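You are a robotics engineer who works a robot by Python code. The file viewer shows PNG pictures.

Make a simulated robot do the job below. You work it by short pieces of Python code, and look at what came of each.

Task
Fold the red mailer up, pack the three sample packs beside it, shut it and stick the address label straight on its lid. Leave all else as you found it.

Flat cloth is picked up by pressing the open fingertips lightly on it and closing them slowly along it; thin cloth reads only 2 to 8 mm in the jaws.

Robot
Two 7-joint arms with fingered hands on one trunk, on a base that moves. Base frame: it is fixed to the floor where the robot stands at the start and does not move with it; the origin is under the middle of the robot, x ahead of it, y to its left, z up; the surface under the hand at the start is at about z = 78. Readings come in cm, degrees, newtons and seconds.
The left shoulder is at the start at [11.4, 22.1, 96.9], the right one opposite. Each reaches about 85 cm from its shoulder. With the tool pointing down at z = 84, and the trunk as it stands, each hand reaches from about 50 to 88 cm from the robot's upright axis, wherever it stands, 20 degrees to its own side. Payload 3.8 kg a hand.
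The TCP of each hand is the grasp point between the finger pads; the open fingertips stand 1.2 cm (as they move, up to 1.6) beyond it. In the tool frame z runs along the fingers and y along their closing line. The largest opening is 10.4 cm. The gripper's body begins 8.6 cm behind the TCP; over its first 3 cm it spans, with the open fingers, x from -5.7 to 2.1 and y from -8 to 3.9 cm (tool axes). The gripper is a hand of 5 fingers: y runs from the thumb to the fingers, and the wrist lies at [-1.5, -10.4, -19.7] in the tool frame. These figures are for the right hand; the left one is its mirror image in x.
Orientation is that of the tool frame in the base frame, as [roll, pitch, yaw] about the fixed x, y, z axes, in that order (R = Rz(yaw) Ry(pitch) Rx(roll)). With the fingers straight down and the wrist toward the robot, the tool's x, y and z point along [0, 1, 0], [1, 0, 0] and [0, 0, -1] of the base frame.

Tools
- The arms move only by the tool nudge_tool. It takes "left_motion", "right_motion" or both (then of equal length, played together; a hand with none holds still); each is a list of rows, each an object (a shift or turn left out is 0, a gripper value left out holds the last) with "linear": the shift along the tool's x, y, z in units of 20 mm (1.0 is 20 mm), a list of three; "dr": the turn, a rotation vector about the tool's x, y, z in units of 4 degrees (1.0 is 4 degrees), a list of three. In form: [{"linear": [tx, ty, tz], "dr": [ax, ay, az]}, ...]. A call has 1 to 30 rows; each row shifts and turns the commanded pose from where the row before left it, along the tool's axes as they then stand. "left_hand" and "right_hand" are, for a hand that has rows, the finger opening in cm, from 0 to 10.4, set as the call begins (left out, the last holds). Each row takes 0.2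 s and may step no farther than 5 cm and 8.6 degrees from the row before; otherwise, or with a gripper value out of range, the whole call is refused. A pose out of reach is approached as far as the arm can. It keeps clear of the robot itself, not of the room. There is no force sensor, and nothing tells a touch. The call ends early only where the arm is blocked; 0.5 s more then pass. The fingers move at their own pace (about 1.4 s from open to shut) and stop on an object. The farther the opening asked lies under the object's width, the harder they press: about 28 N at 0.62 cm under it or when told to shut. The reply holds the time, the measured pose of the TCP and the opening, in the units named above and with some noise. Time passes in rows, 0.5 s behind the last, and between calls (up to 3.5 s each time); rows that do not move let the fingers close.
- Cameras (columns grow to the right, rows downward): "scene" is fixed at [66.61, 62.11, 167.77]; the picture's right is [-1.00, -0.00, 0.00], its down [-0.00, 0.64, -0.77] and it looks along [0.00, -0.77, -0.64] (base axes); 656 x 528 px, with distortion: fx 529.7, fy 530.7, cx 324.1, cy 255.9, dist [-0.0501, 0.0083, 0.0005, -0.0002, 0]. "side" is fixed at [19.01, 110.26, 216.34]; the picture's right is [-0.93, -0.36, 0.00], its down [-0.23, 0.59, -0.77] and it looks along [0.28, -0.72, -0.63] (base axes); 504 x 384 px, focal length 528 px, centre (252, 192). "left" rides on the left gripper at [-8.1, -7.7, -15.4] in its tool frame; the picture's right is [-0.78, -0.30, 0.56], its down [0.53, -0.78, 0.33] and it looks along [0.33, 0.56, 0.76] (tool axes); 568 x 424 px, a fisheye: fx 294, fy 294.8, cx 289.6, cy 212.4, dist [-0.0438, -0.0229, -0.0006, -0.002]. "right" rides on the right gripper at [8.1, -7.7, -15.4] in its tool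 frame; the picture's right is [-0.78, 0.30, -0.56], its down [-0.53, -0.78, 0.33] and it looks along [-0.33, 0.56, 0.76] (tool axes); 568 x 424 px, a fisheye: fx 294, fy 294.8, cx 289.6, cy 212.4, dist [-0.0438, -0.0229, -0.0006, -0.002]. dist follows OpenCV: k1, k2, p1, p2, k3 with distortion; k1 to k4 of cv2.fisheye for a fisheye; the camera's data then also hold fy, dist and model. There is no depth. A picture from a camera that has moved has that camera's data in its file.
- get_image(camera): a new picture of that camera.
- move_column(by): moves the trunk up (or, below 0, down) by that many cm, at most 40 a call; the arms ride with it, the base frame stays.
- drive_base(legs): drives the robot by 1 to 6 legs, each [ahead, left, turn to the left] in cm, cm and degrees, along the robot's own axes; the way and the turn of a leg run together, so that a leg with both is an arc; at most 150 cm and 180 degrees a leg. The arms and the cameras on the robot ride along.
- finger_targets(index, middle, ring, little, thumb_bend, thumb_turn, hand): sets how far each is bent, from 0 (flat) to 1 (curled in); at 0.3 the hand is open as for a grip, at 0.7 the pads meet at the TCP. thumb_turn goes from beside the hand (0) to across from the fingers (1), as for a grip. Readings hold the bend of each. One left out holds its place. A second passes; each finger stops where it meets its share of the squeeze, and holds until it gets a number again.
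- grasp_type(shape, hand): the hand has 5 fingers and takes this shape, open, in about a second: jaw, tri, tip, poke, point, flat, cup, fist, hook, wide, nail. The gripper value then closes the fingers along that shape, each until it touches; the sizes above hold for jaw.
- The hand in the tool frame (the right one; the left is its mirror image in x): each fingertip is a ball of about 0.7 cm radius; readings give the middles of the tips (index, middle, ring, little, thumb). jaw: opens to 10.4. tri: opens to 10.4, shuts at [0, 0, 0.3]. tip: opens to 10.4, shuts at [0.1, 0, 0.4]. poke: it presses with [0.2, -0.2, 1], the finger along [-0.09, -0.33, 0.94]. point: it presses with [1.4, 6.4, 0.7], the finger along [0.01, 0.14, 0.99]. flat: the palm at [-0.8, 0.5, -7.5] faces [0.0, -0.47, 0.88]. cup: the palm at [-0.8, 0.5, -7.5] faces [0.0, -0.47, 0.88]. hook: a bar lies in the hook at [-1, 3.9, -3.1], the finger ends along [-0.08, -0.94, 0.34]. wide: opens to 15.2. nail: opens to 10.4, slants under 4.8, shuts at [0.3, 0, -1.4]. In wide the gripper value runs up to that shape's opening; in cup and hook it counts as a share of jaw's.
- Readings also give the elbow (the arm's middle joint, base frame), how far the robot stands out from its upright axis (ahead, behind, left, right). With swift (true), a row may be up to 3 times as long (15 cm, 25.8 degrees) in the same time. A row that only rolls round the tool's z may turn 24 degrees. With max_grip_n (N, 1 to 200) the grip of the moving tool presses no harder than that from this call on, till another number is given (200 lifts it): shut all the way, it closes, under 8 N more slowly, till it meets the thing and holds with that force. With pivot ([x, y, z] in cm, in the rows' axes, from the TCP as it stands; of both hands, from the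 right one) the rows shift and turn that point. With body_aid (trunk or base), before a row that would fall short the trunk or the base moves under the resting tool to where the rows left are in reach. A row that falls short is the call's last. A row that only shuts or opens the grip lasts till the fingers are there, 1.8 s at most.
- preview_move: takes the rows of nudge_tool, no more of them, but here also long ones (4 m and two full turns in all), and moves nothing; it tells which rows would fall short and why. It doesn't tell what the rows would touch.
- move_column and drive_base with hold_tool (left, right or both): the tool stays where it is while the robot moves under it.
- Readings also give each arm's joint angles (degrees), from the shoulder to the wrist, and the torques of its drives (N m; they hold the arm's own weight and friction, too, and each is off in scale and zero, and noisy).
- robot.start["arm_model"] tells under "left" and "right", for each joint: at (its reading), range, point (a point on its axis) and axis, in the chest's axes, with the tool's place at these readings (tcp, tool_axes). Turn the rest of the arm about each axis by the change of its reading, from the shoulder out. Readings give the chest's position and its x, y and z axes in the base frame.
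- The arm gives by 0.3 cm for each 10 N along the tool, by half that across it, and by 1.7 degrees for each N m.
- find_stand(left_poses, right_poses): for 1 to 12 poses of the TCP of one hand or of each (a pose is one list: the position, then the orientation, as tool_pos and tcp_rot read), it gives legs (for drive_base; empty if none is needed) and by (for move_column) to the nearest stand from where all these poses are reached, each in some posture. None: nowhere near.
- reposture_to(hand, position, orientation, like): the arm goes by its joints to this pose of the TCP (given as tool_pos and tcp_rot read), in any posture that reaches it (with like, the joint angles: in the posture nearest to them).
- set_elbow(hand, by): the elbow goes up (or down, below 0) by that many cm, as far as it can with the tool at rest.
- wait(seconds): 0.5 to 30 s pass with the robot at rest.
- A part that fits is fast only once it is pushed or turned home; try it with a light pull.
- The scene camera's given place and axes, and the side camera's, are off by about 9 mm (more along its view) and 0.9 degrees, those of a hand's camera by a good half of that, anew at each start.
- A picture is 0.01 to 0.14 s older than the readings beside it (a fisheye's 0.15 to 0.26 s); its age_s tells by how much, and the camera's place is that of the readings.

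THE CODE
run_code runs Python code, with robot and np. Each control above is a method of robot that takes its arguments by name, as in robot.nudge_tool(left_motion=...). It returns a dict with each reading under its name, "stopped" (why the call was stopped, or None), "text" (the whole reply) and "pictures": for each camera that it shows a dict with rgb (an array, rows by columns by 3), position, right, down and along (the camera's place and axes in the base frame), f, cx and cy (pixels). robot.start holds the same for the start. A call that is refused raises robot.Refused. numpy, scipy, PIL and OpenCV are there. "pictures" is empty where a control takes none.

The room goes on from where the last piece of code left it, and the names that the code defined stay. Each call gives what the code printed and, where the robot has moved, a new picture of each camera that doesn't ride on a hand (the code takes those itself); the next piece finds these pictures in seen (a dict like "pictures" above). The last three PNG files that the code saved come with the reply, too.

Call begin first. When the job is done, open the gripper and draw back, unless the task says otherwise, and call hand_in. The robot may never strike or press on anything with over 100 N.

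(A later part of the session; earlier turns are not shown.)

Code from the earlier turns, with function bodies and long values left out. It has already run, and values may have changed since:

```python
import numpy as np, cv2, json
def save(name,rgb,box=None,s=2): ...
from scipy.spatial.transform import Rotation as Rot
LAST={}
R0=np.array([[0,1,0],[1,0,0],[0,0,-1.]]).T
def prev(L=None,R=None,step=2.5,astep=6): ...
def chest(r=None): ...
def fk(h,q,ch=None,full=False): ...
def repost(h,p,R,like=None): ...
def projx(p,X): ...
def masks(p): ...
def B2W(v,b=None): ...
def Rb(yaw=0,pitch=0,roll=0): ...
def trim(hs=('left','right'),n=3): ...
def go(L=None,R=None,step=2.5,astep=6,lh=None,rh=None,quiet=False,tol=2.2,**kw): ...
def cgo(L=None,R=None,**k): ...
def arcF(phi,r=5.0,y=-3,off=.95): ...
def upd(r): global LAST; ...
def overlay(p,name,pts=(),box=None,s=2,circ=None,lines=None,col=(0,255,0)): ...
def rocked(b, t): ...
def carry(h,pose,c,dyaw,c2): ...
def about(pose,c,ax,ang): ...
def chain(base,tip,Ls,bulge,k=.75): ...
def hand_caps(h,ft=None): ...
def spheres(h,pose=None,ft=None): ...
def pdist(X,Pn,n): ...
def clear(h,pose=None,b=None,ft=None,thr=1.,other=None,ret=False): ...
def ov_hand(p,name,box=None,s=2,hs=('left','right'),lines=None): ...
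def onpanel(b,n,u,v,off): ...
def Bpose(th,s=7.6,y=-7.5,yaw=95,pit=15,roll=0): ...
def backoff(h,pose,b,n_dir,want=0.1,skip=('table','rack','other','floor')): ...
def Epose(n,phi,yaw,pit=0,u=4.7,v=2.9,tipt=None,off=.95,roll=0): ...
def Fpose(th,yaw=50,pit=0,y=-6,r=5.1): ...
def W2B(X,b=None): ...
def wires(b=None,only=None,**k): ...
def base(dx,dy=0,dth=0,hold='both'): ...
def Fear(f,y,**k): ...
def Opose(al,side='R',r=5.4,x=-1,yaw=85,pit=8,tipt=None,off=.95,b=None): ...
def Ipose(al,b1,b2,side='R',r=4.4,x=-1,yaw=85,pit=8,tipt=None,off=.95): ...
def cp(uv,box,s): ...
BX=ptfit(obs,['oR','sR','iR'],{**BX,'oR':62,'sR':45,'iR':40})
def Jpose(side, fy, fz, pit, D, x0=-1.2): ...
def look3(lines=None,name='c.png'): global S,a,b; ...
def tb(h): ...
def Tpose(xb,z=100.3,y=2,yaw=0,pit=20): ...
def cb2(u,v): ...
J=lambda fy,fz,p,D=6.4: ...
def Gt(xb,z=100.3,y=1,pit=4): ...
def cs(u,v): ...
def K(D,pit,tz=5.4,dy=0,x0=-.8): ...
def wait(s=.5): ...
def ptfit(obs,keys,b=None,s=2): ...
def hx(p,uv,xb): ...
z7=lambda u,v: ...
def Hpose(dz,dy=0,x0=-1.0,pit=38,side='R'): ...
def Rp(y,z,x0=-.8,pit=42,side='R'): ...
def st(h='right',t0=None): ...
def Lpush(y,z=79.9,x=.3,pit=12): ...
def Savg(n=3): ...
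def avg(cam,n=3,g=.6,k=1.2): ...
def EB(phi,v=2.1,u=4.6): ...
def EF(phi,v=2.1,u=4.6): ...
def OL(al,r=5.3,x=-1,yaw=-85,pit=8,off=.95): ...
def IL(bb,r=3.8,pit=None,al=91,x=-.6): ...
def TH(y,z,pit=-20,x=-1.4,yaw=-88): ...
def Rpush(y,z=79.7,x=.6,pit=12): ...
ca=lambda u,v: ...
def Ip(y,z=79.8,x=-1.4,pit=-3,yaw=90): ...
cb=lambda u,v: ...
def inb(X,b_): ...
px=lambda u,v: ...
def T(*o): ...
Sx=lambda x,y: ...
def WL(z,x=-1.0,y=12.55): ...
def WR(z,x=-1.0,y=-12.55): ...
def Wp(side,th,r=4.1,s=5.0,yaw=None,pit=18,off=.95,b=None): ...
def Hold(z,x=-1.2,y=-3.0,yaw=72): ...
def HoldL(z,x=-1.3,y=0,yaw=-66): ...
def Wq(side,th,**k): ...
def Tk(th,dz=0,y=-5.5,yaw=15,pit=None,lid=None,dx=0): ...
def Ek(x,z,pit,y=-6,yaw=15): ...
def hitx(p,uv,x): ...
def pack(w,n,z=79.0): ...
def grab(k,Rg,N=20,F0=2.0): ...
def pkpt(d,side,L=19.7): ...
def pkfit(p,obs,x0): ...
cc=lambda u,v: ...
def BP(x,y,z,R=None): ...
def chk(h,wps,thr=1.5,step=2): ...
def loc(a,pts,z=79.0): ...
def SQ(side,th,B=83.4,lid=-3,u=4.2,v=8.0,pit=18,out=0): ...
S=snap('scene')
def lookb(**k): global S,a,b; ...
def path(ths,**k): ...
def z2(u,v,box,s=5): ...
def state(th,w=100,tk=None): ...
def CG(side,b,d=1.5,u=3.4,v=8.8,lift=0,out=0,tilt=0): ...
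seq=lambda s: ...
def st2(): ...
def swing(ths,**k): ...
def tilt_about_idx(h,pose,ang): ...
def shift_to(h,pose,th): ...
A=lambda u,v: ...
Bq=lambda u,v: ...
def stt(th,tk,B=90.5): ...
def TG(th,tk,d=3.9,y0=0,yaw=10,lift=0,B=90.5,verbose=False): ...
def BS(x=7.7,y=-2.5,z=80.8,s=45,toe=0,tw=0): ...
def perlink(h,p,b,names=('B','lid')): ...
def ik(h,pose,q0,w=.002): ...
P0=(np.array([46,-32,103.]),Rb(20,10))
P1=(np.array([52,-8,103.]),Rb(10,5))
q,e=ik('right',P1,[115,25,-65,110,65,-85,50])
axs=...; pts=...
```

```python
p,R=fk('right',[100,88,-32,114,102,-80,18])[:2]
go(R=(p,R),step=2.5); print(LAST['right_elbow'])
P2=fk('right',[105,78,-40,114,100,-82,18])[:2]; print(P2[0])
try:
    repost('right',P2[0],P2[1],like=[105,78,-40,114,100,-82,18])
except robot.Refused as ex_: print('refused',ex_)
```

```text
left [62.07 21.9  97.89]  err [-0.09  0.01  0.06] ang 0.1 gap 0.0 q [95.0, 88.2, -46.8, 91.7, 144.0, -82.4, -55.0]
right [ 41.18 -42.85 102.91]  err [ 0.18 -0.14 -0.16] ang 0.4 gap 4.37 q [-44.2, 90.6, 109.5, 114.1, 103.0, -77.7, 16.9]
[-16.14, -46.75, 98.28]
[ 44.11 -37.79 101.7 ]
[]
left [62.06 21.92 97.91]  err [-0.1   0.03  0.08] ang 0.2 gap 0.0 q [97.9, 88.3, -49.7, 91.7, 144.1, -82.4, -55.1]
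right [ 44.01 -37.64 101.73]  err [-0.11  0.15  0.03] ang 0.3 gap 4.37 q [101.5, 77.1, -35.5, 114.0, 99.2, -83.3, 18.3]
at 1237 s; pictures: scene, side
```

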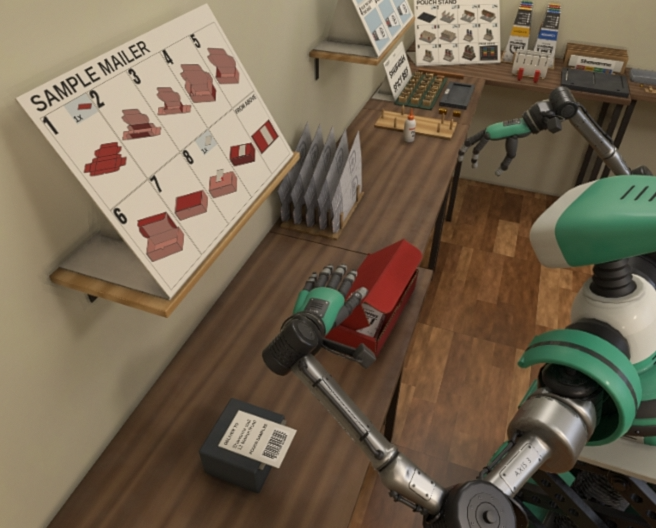

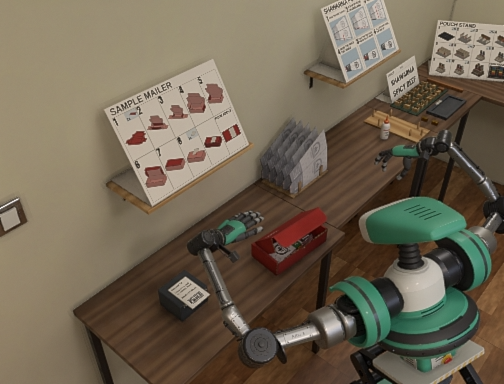

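```python
FT={h:np.array(LAST[h+'_fingertips']) for h in ('left','right')}; print(FT['right'])
wl=[BS(11,3,93,tw=7),BS(10,-2.5,83,tw=7),BS(9,tw=7)]
wr=[(TG(44,64,lift=.7,yaw=15)[0]+[-3,-6,7],Rb(15,2)),(TG(44,64,lift=.7,yaw=15)[0]+[0,0,2.5],TG(44,64,lift=.7,yaw=15)[1])]
chk('left',wl,thr=2); chk('right',wr,thr=2)
r=prev(L=wl+[BS(7.5,tw=7)],step=3.5,astep=8)
r=prev(R=wr+[TG(44,64,lift=.7,yaw=15),TG(32,66,yaw=15),TG(30,106,yaw=15),TG(20,99,yaw=15)],step=3.5,astep=8)
```

```text
[[ 0.    2.88  0.33]
 [-1.14  6.87  0.32]
 [-2.77  6.61 -0.19]
 [-4.51  5.93 -2.05]
 [ 0.05 -2.98  0.28]]
{'shelf': ((-3.1, 'wristj'), array([65.6,  7.2, 98.4])), 'B': ((1.4, 'idx3'), array([63.4,  0.5, 86.2])), 'lid': ((1.6, 'mid1'), array([63.4,  0.5, 86.2])), 'table': ((1.2, 'ring3'), array([63.4,  0.5, 86.2]))}
{}
every row is in reach
left fingertips at the last pose, as now bent (base frame): [[62.2, -29.7, 83.3], [62.9, -29.2, 80.8], [64.2, -27.3, 80.0], [65.2, -24.1, 80.2], [62.0, -28.3, 88.4]]
every row is in reach
right fingertips at the last pose, as now bent (base frame): [[55.6, -21.4, 88.7], [58.3, -23.0, 91.2], [57.6, -24.6, 91.5], [55.6, -26.0, 92.6], [51.0, -20.5, 85.1]]
at 1237 s; pictures: scene, side
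```

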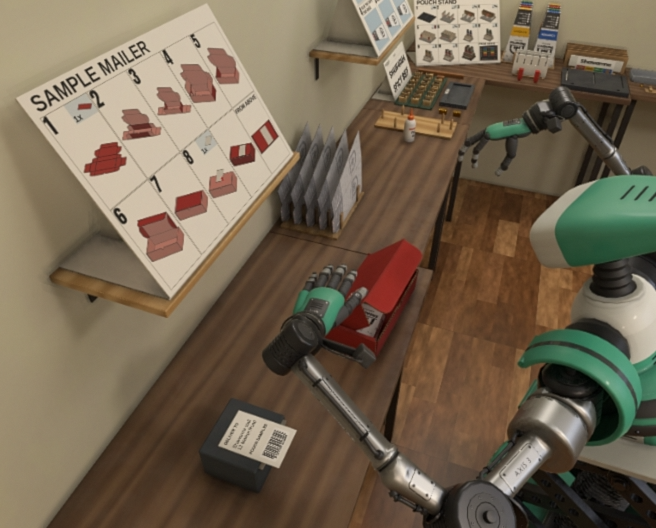

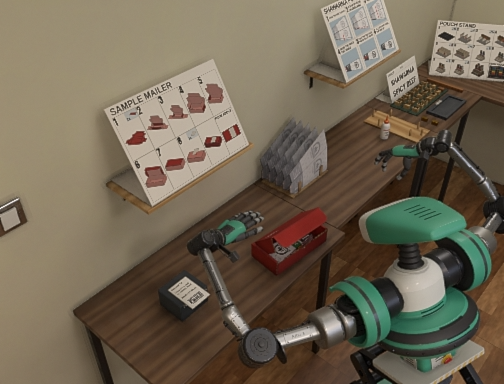

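```python
wl=[BS(8,14,93,s=15,tw=7),BS(10.5,8,86,s=30,tw=7),BS(10,-2.5,82,tw=7),BS(9,tw=7)]
chk('left',wl,thr=2,step=1); r=prev(L=wl,step=3.5,astep=8)
```

```text
{'B': ((1.4, 'idx3'), array([63.4,  0.5, 86.2])), 'lid': ((1.6, 'mid1'), array([63.4,  0.5, 86.2])), 'table': ((1.2, 'ring3'), array([63.4,  0.5, 86.2]))}
every row is in reach
left fingertips at the last pose, as now bent (base frame): [[63.5, -30.4, 83.3], [64.2, -29.9, 80.8], [65.5, -28.0, 80.0], [66.5, -24.7, 80.2], [63.3, -29.0, 88.4]]
at 1237 s; pictures: scene, side
```

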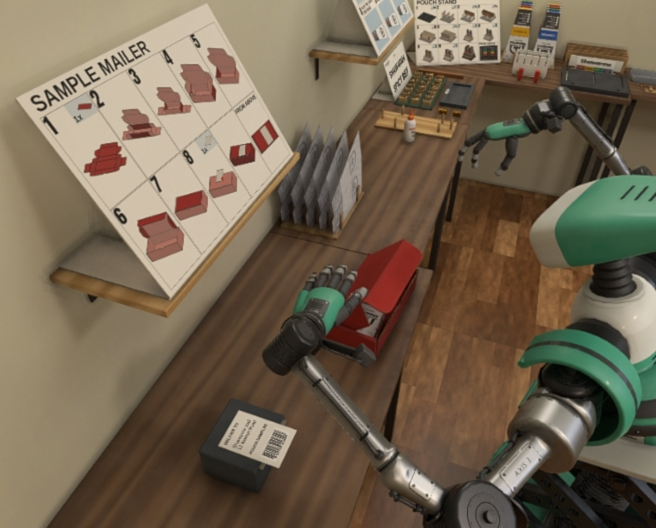

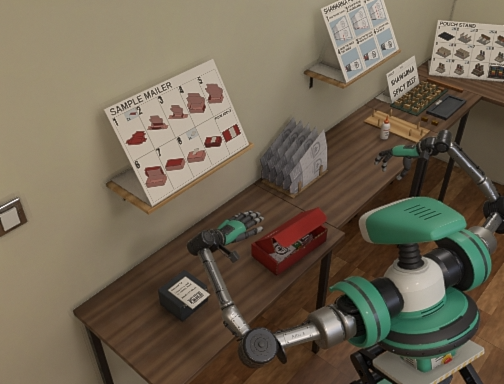

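```python
go(L=wl,step=2,astep=5); print(LAST['left_elbow'])
go(R=wr,step=2.5); print(LAST['right_elbow'])
lookb()
```

```text
left [63.37  0.59 86.46]  err [-0.04  0.08  0.23] ang 0.2 gap 0.0 q [105.2, 46.4, -70.3, 71.3, 124.9, -91.1, 25.9]
right [ 44.05 -37.61 101.72]  err [-0.07  0.19  0.02] ang 0.2 gap 4.37 q [102.9, 77.4, -36.8, 113.9, 99.5, -83.1, 18.2]
[56.96, 13.56, 94.12]
left [63.38  0.57 86.48]  err [-0.02  0.07  0.25] ang 0.2 gap 0.0 q [103.5, 45.8, -70.6, 70.0, 124.5, -90.7, 24.5]
right [58.05 -0.69 96.43]  err [ 0.03  0.17 -0.09] ang 0.2 gap 4.37 q [119.1, 10.8, -68.1, 98.6, 62.4, -89.0, 56.8]
[20.55, -42.31, 101.99]
at 1247 s; pictures: scene, side, a.png, b.png
```

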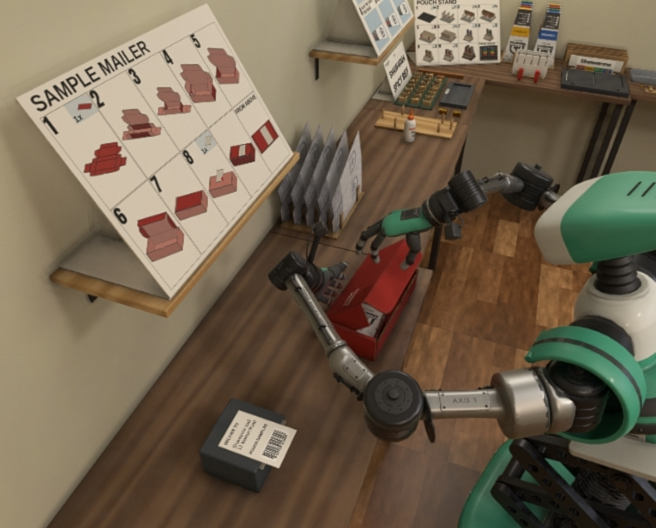

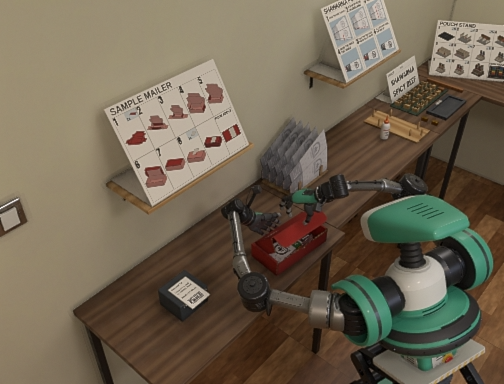

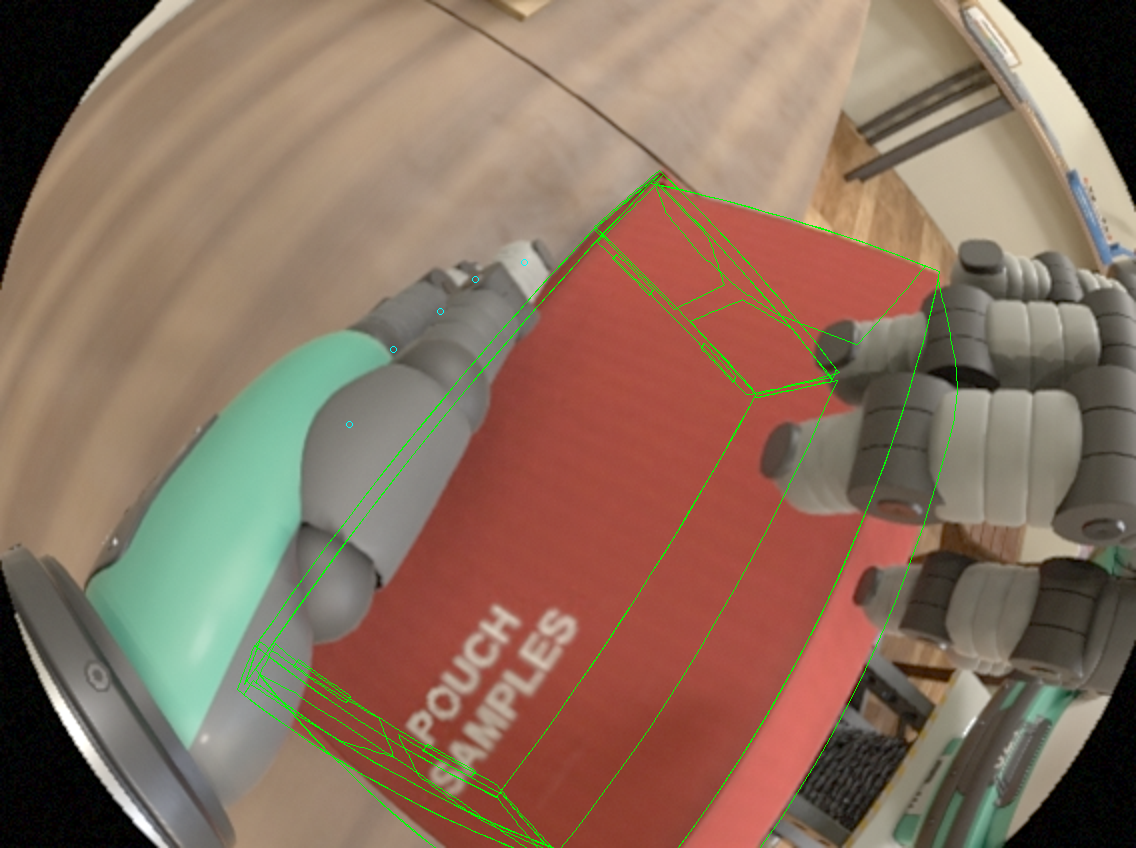

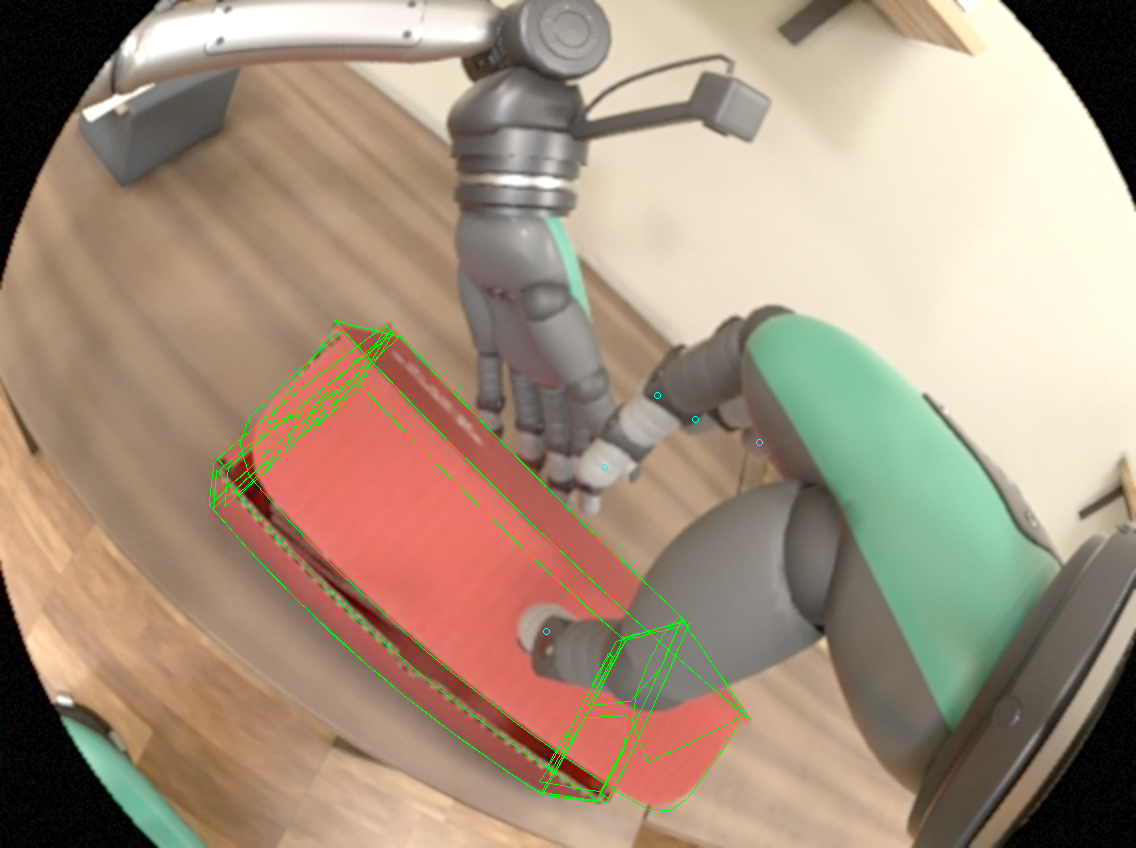

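```python
go(L=BS(7.6,tw=7,z=80.6),R=TG(44.5,64,lift=.5,yaw=15),step=.6,quiet=True); wait(.5)
TL=np.array(LAST['left_joint torques']); TR=np.array(LAST['right_joint torques']); st2()
go(R=[TG(t,k_,yaw=15) for t,k_ in [(44,64),(40,65),(36,66),(32,67)]],step=.4,astep=2,quiet=True); st2()
b_=stt(32,67); lookb(lid=b_['lid'],tuck=67)
```

```text
left idx [ 7.39 -3.35 83.05] th [ 6.47 -2.15 88.24] err [ 0.03 -0.01  0.  ] F [-0. -0. -0.] dft [[0.0, 0.0, 0.0], [0.0, 0.0, 0.0]]
right idx [-0.98  1.61 93.89] th [-6.62  0.13 93.4 ] err [0.01 0.11 0.12] F [-0. -0. -0.] dft [[0.0, 0.0, 0.0], [0.0, 0.0, 0.0]]
left idx [ 7.37 -3.34 83.04] th [ 6.45 -2.16 88.24] err [ 0.01 -0.01  0.01] F [ 0.1 -1.  -0.4] dft [[0.0, 0.0, 0.0], [0.0, 0.0, 0.0]]
right idx [-2.51  1.41 91.16] th [-7.99 -0.06 89.7 ] err [-0.11 -0.05  0.08] F [-1.8 -2.6  2.2] dft [[0.0, 0.0, 0.0], [0.0, 0.0, 0.0]]
at 1252 s; pictures: scene, side, a.png, b.png
```

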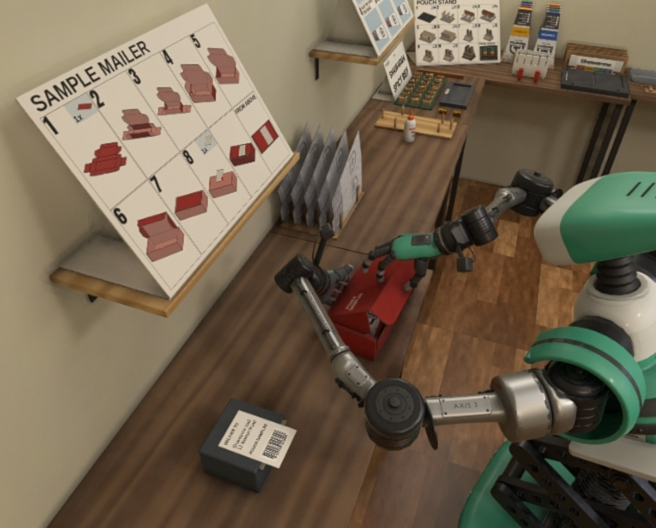

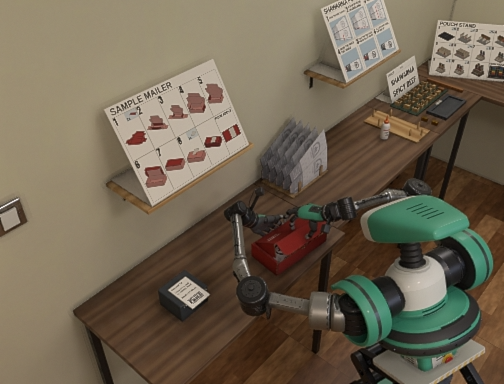

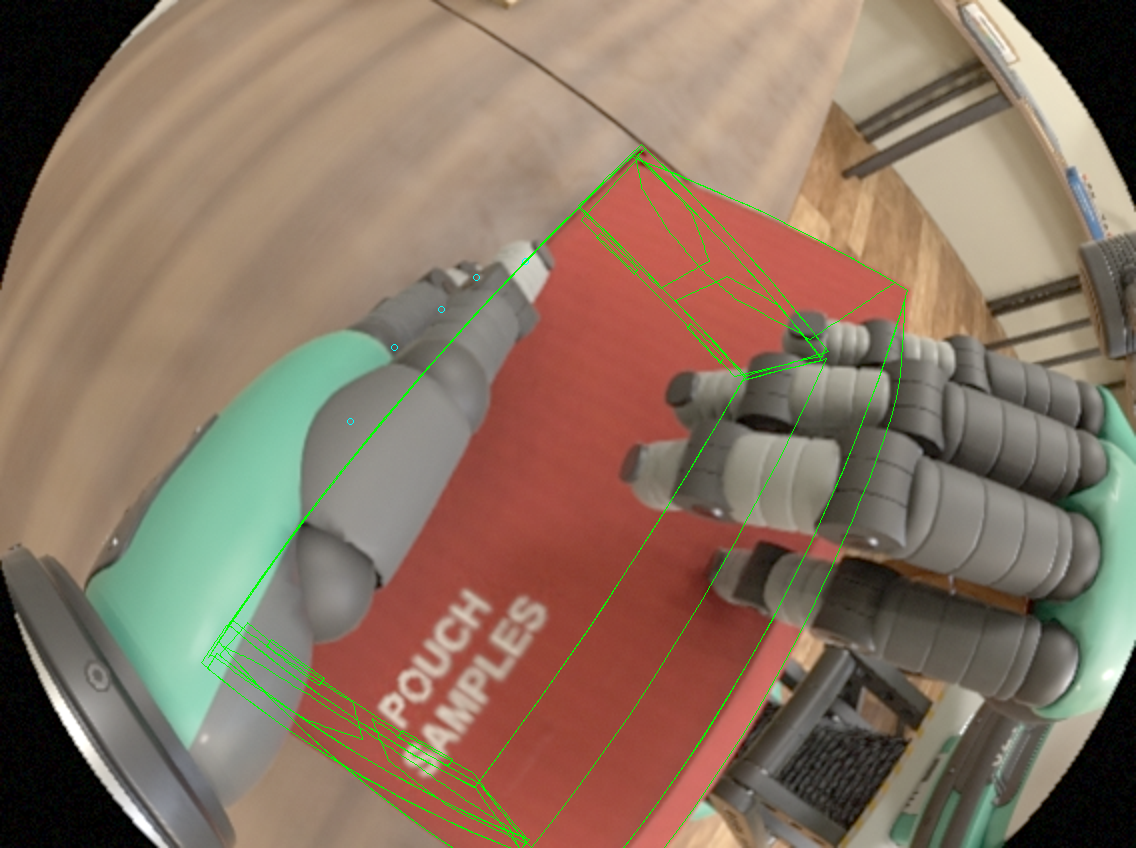

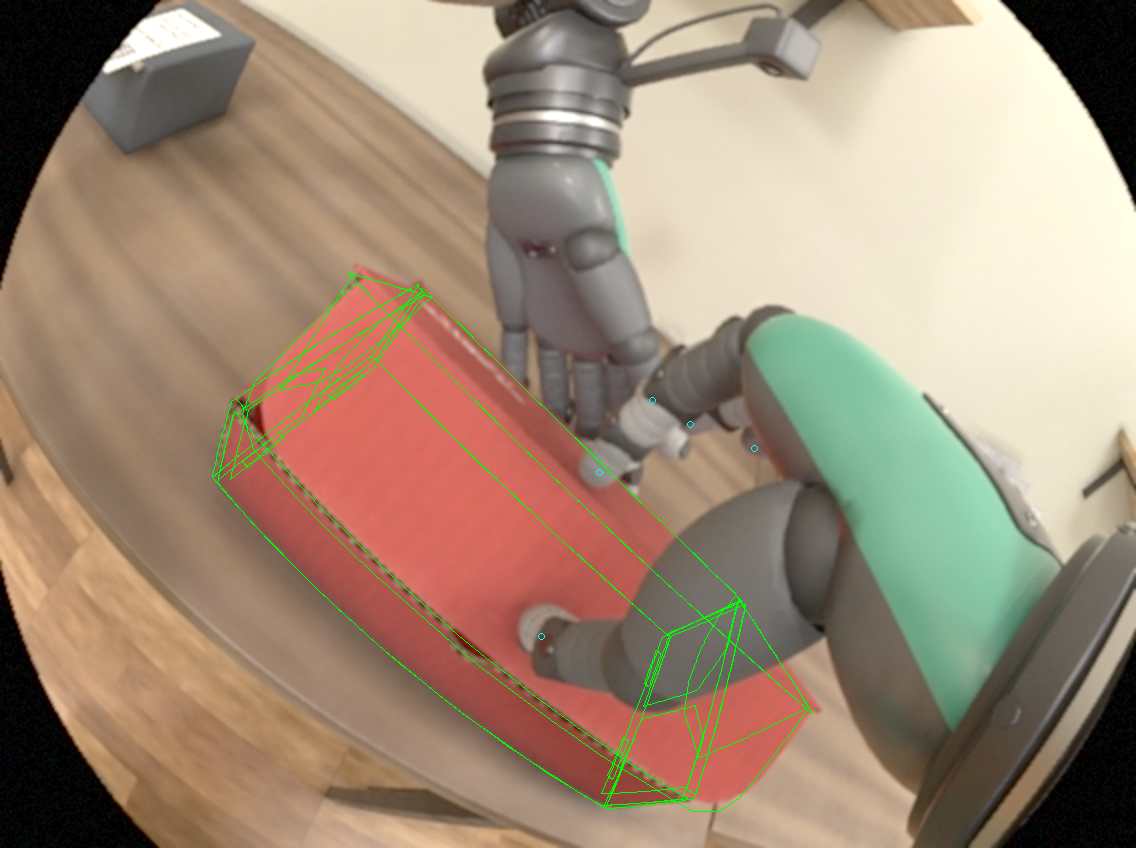

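```python
go(R=[TG(t,k_,yaw=15) for t,k_ in [(32,75),(31.5,83),(31,91),(30.5,98)]],step=.3,astep=1.5,quiet=True); st2()
b_=stt(31,98); lookb(lid=b_['lid'],tuck=98)
overlay(S,'c.png',[],(300,210,450,380),5,lines=wires(BX,lid=b_['lid'],tuck=98))
```

```text
left idx [ 7.44 -3.34 83.16] th [ 6.46 -2.17 88.36] err [ 0.01 -0.03  0.13] F [ 1.1 -2.3 -0.8] dft [[0.02, 0.02, -0.05], [0.0, 0.0, 0.0]]
right idx [-1.89  1.32 90.48] th [-7.01  0.02 87.67] err [-0.21  0.    0.15] F [-5.6 -3.9  4.3] dft [[0.0, 0.0, 0.0], [0.08, -0.12, -0.01]]
at 1254 s; pictures: scene, side, a.png, b.png, c.png
```

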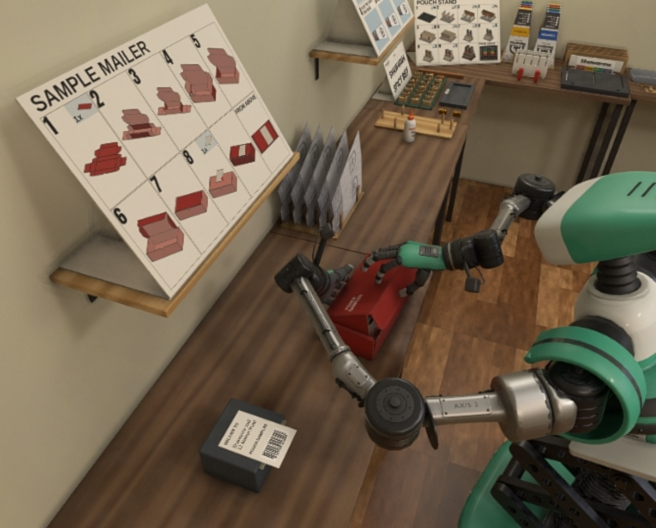

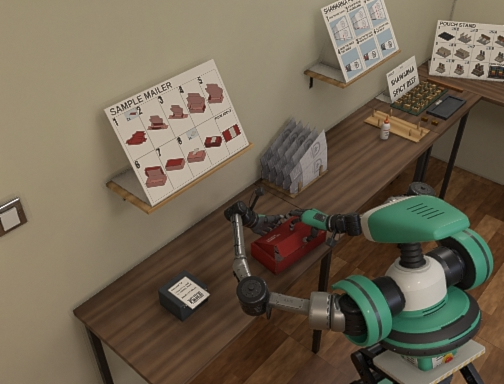

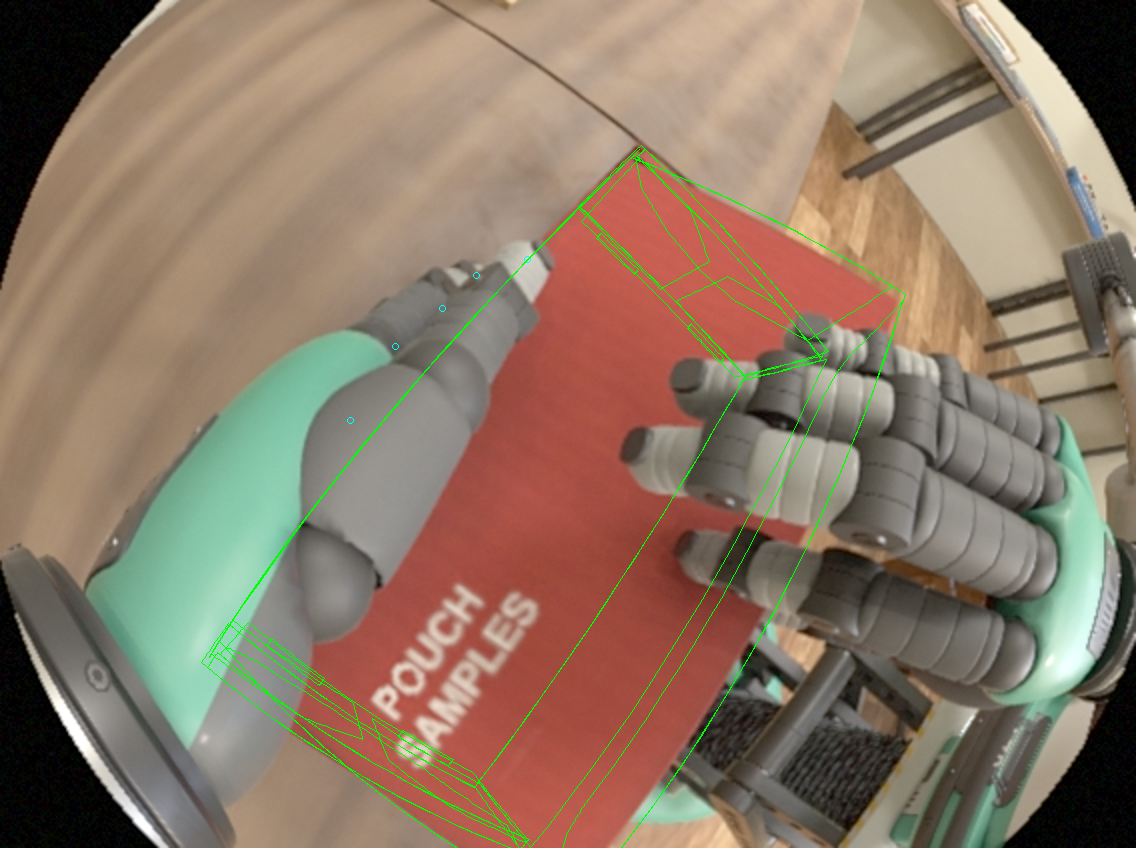

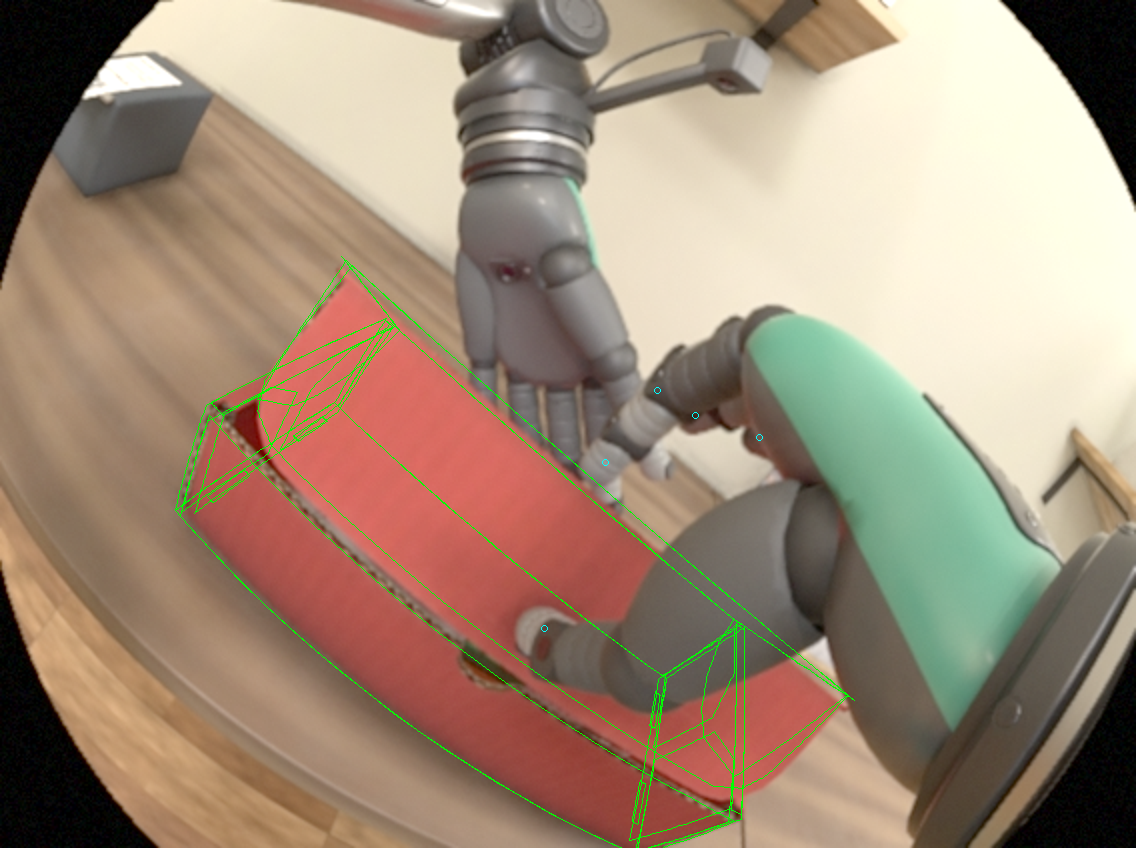

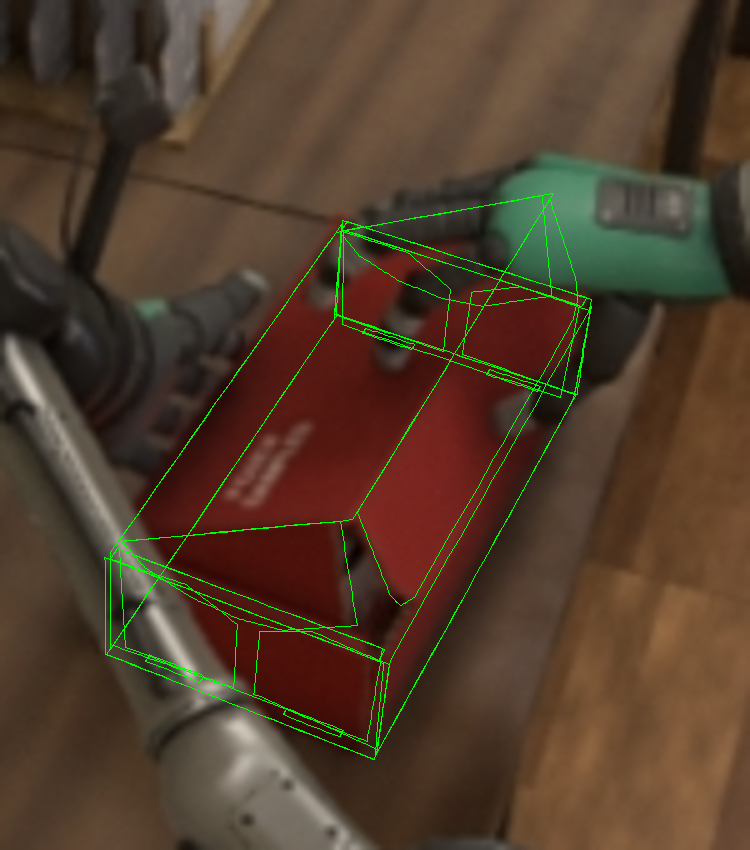

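```python
b=avg('right',4); save('a.png',b['rgb'],(80,120,280,320),5); save('b.png',b['rgb'],(220,280,440,424),5)
S=Savg(); save('c.png',S['rgb'],(340,260,430,370),9)
```

```text
at 1254 s; pictures: a.png, b.png, c.png
```

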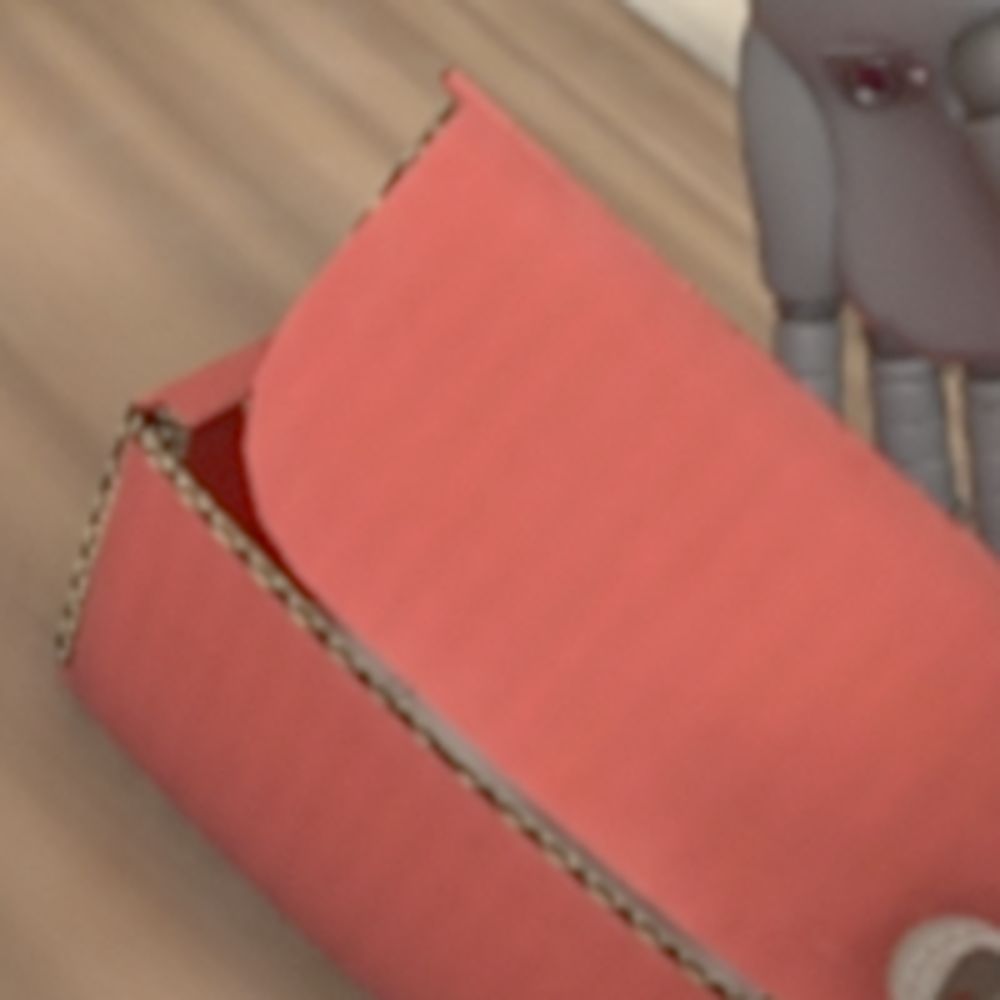

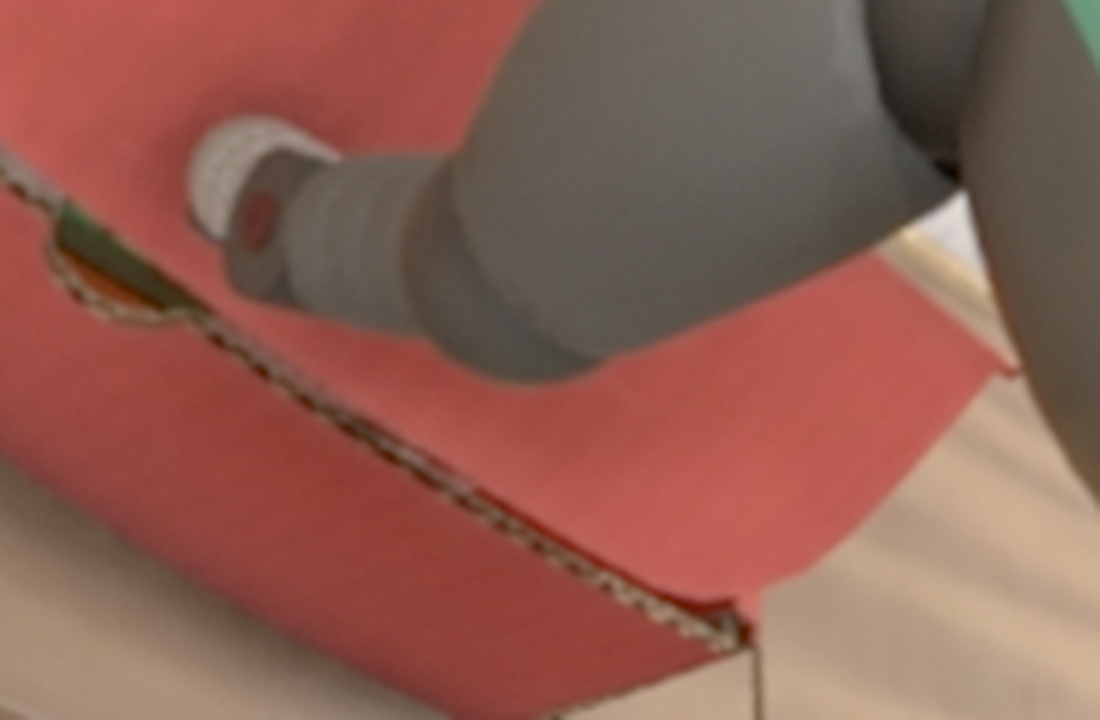

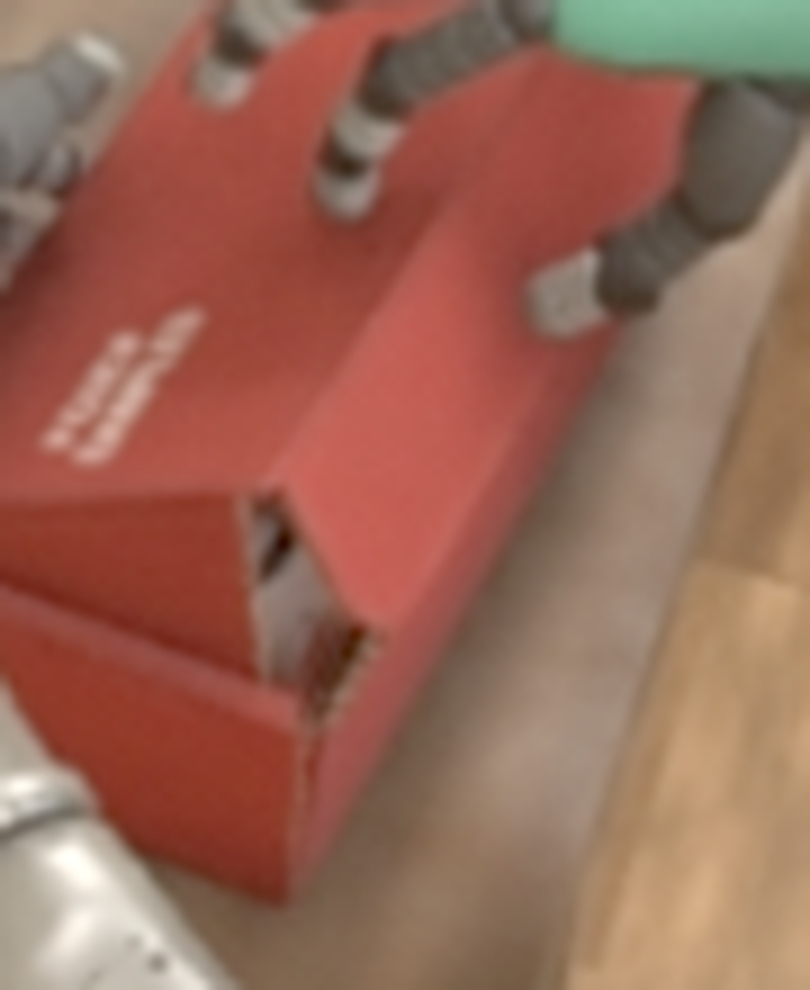

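```python
go(R=[TG(t,k_,yaw=15) for t,k_ in [(30,103),(29.5,107),(29,110)]],step=.25,astep=1.5,quiet=True); st2()
def tuckpos():
    X=tb('right'); 
    # lid tangent to index ball, tuck tangent to thumb ball (box x,z)
    H=np.array([6.45+.15,84.48]); I=X[0][[0,2]]; Th=X[4][[0,2]]
    v=I-H; th=np.degrees(np.arctan2(v[1],-v[0])-np.arcsin(.92/np.linalg.norm(v))); C=H+12.6*np.array([-np.cos(np.radians(th)),np.sin(np.radians(th))])
    v=Th-C; ph=np.degrees(np.arctan2(-v[1],-v[0])+np.arcsin(.92/np.linalg.norm(v))); tip=C+5.8*np.array([-np.cos(np.radians(ph)),-np.sin(np.radians(ph))])
    print('theta',round(th,1),'bend',round(th+ph,1),'tip',tip.round(2))
tuckpos()
b=avg('right',3); save('a.png',b['rgb'],(80,120,440,424),3)
S=Savg(); save('c.png',S['rgb'],(340,260,430,370),9)
```

```text
left idx [ 7.47 -3.39 83.17] th [ 6.5  -2.25 88.37] err [ 0.03 -0.14  0.12] F [ 3.8 -1.3 -0.5] dft [[0.05, -0.01, -0.03], [0.0, 0.0, 0.0]]
right idx [-1.12  1.27 89.61] th [-6.28  0.04 86.65] err [-0.06 -0.05 -0.08] F [-4.5 -1.7  2.7] dft [[0.0, 0.0, 0.0], [0.15, -0.21, 0.0]]
theta 27.9 bend 105.7 tip [-5.76 84.71]
at 1256 s; pictures: scene, side, a.png, c.png
```

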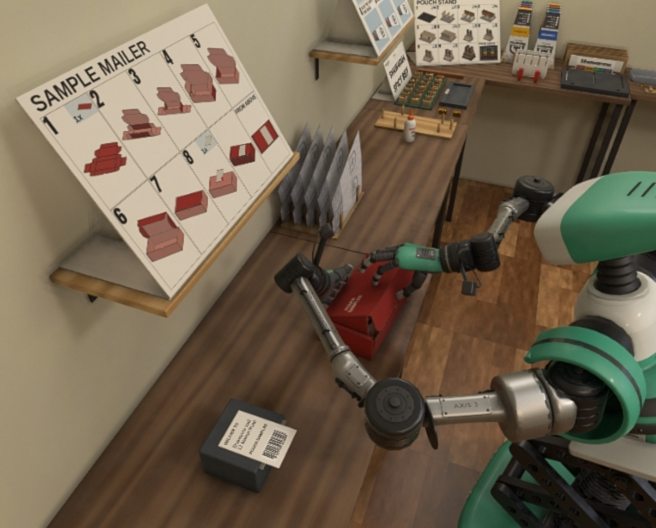

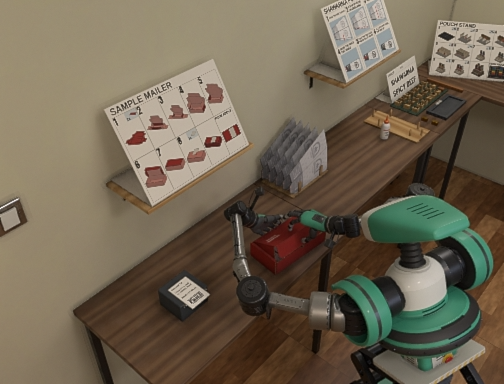

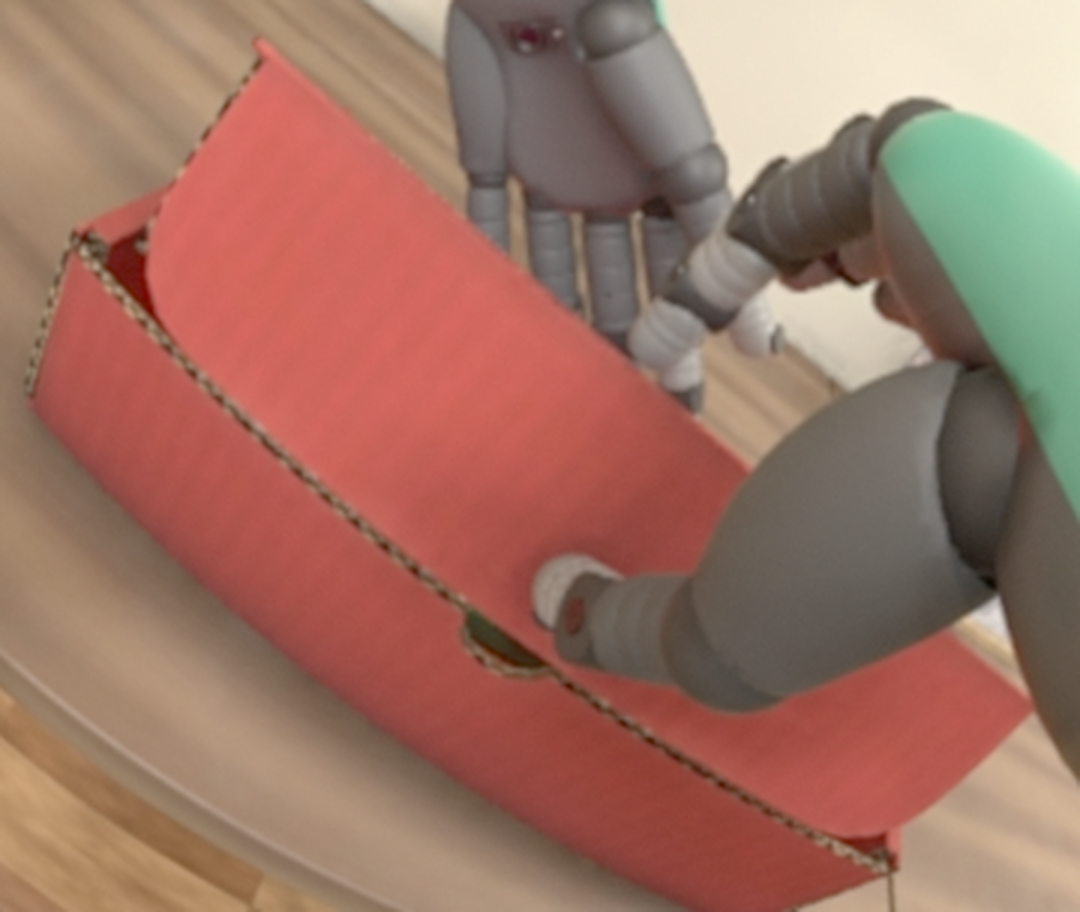

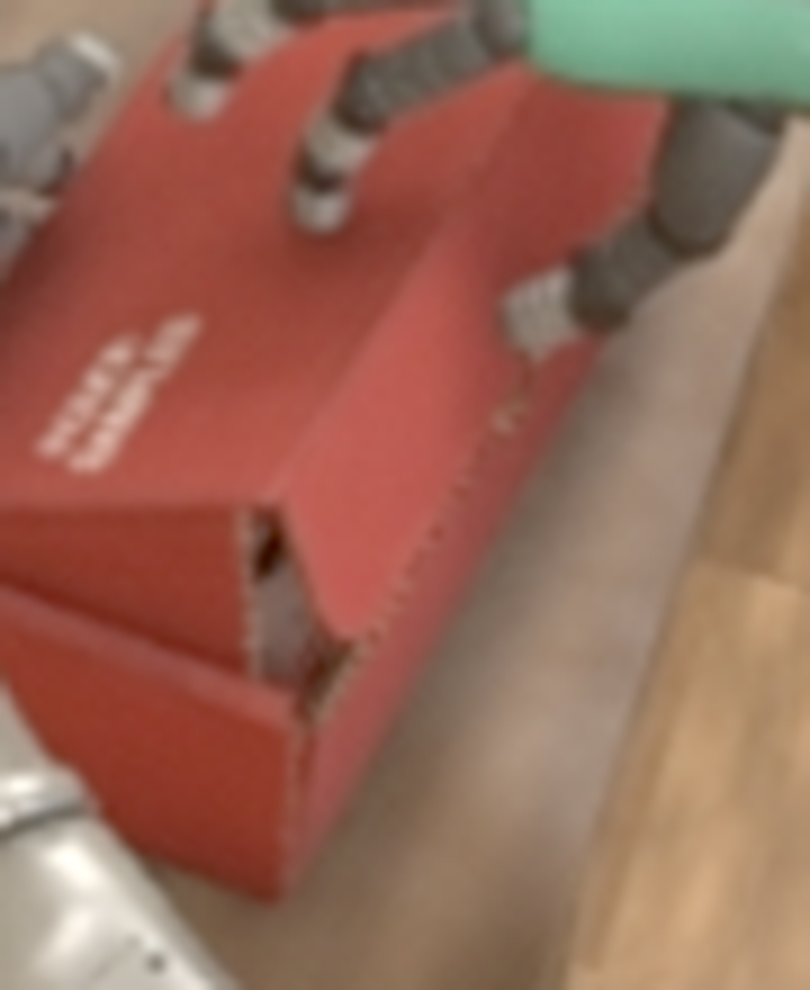

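```python
go(R=[TG(t,k_,yaw=15) for t,k_ in [(27.5,109),(26,108)]],step=.2,astep=1.5,quiet=True); st2(); tuckpos()
b=avg('right',3); save('a.png',b['rgb'],(80,120,440,424),3)
S=Savg(); save('c.png',S['rgb'],(340,260,430,370),9)
```

```text
left idx [ 7.38 -3.44 83.12] th [ 6.47 -2.21 88.38] err [-0.   -0.1   0.13] F [ 4.4 -2.1 -0.6] dft [[0.02, 0.05, 0.08], [0.0, 0.0, 0.0]]
right idx [-1.64  1.31 89.34] th [-6.5  -0.01 86.11] err [-0.18  0.06 -0.01] F [-2.5 -2.2  4.1] dft [[0.0, 0.0, 0.0], [-0.04, -0.12, 0.07]]
theta 25.0 bend 103.6 tip [-5.96 84.12]
at 1257 s; pictures: scene, side, a.png, c.png
```

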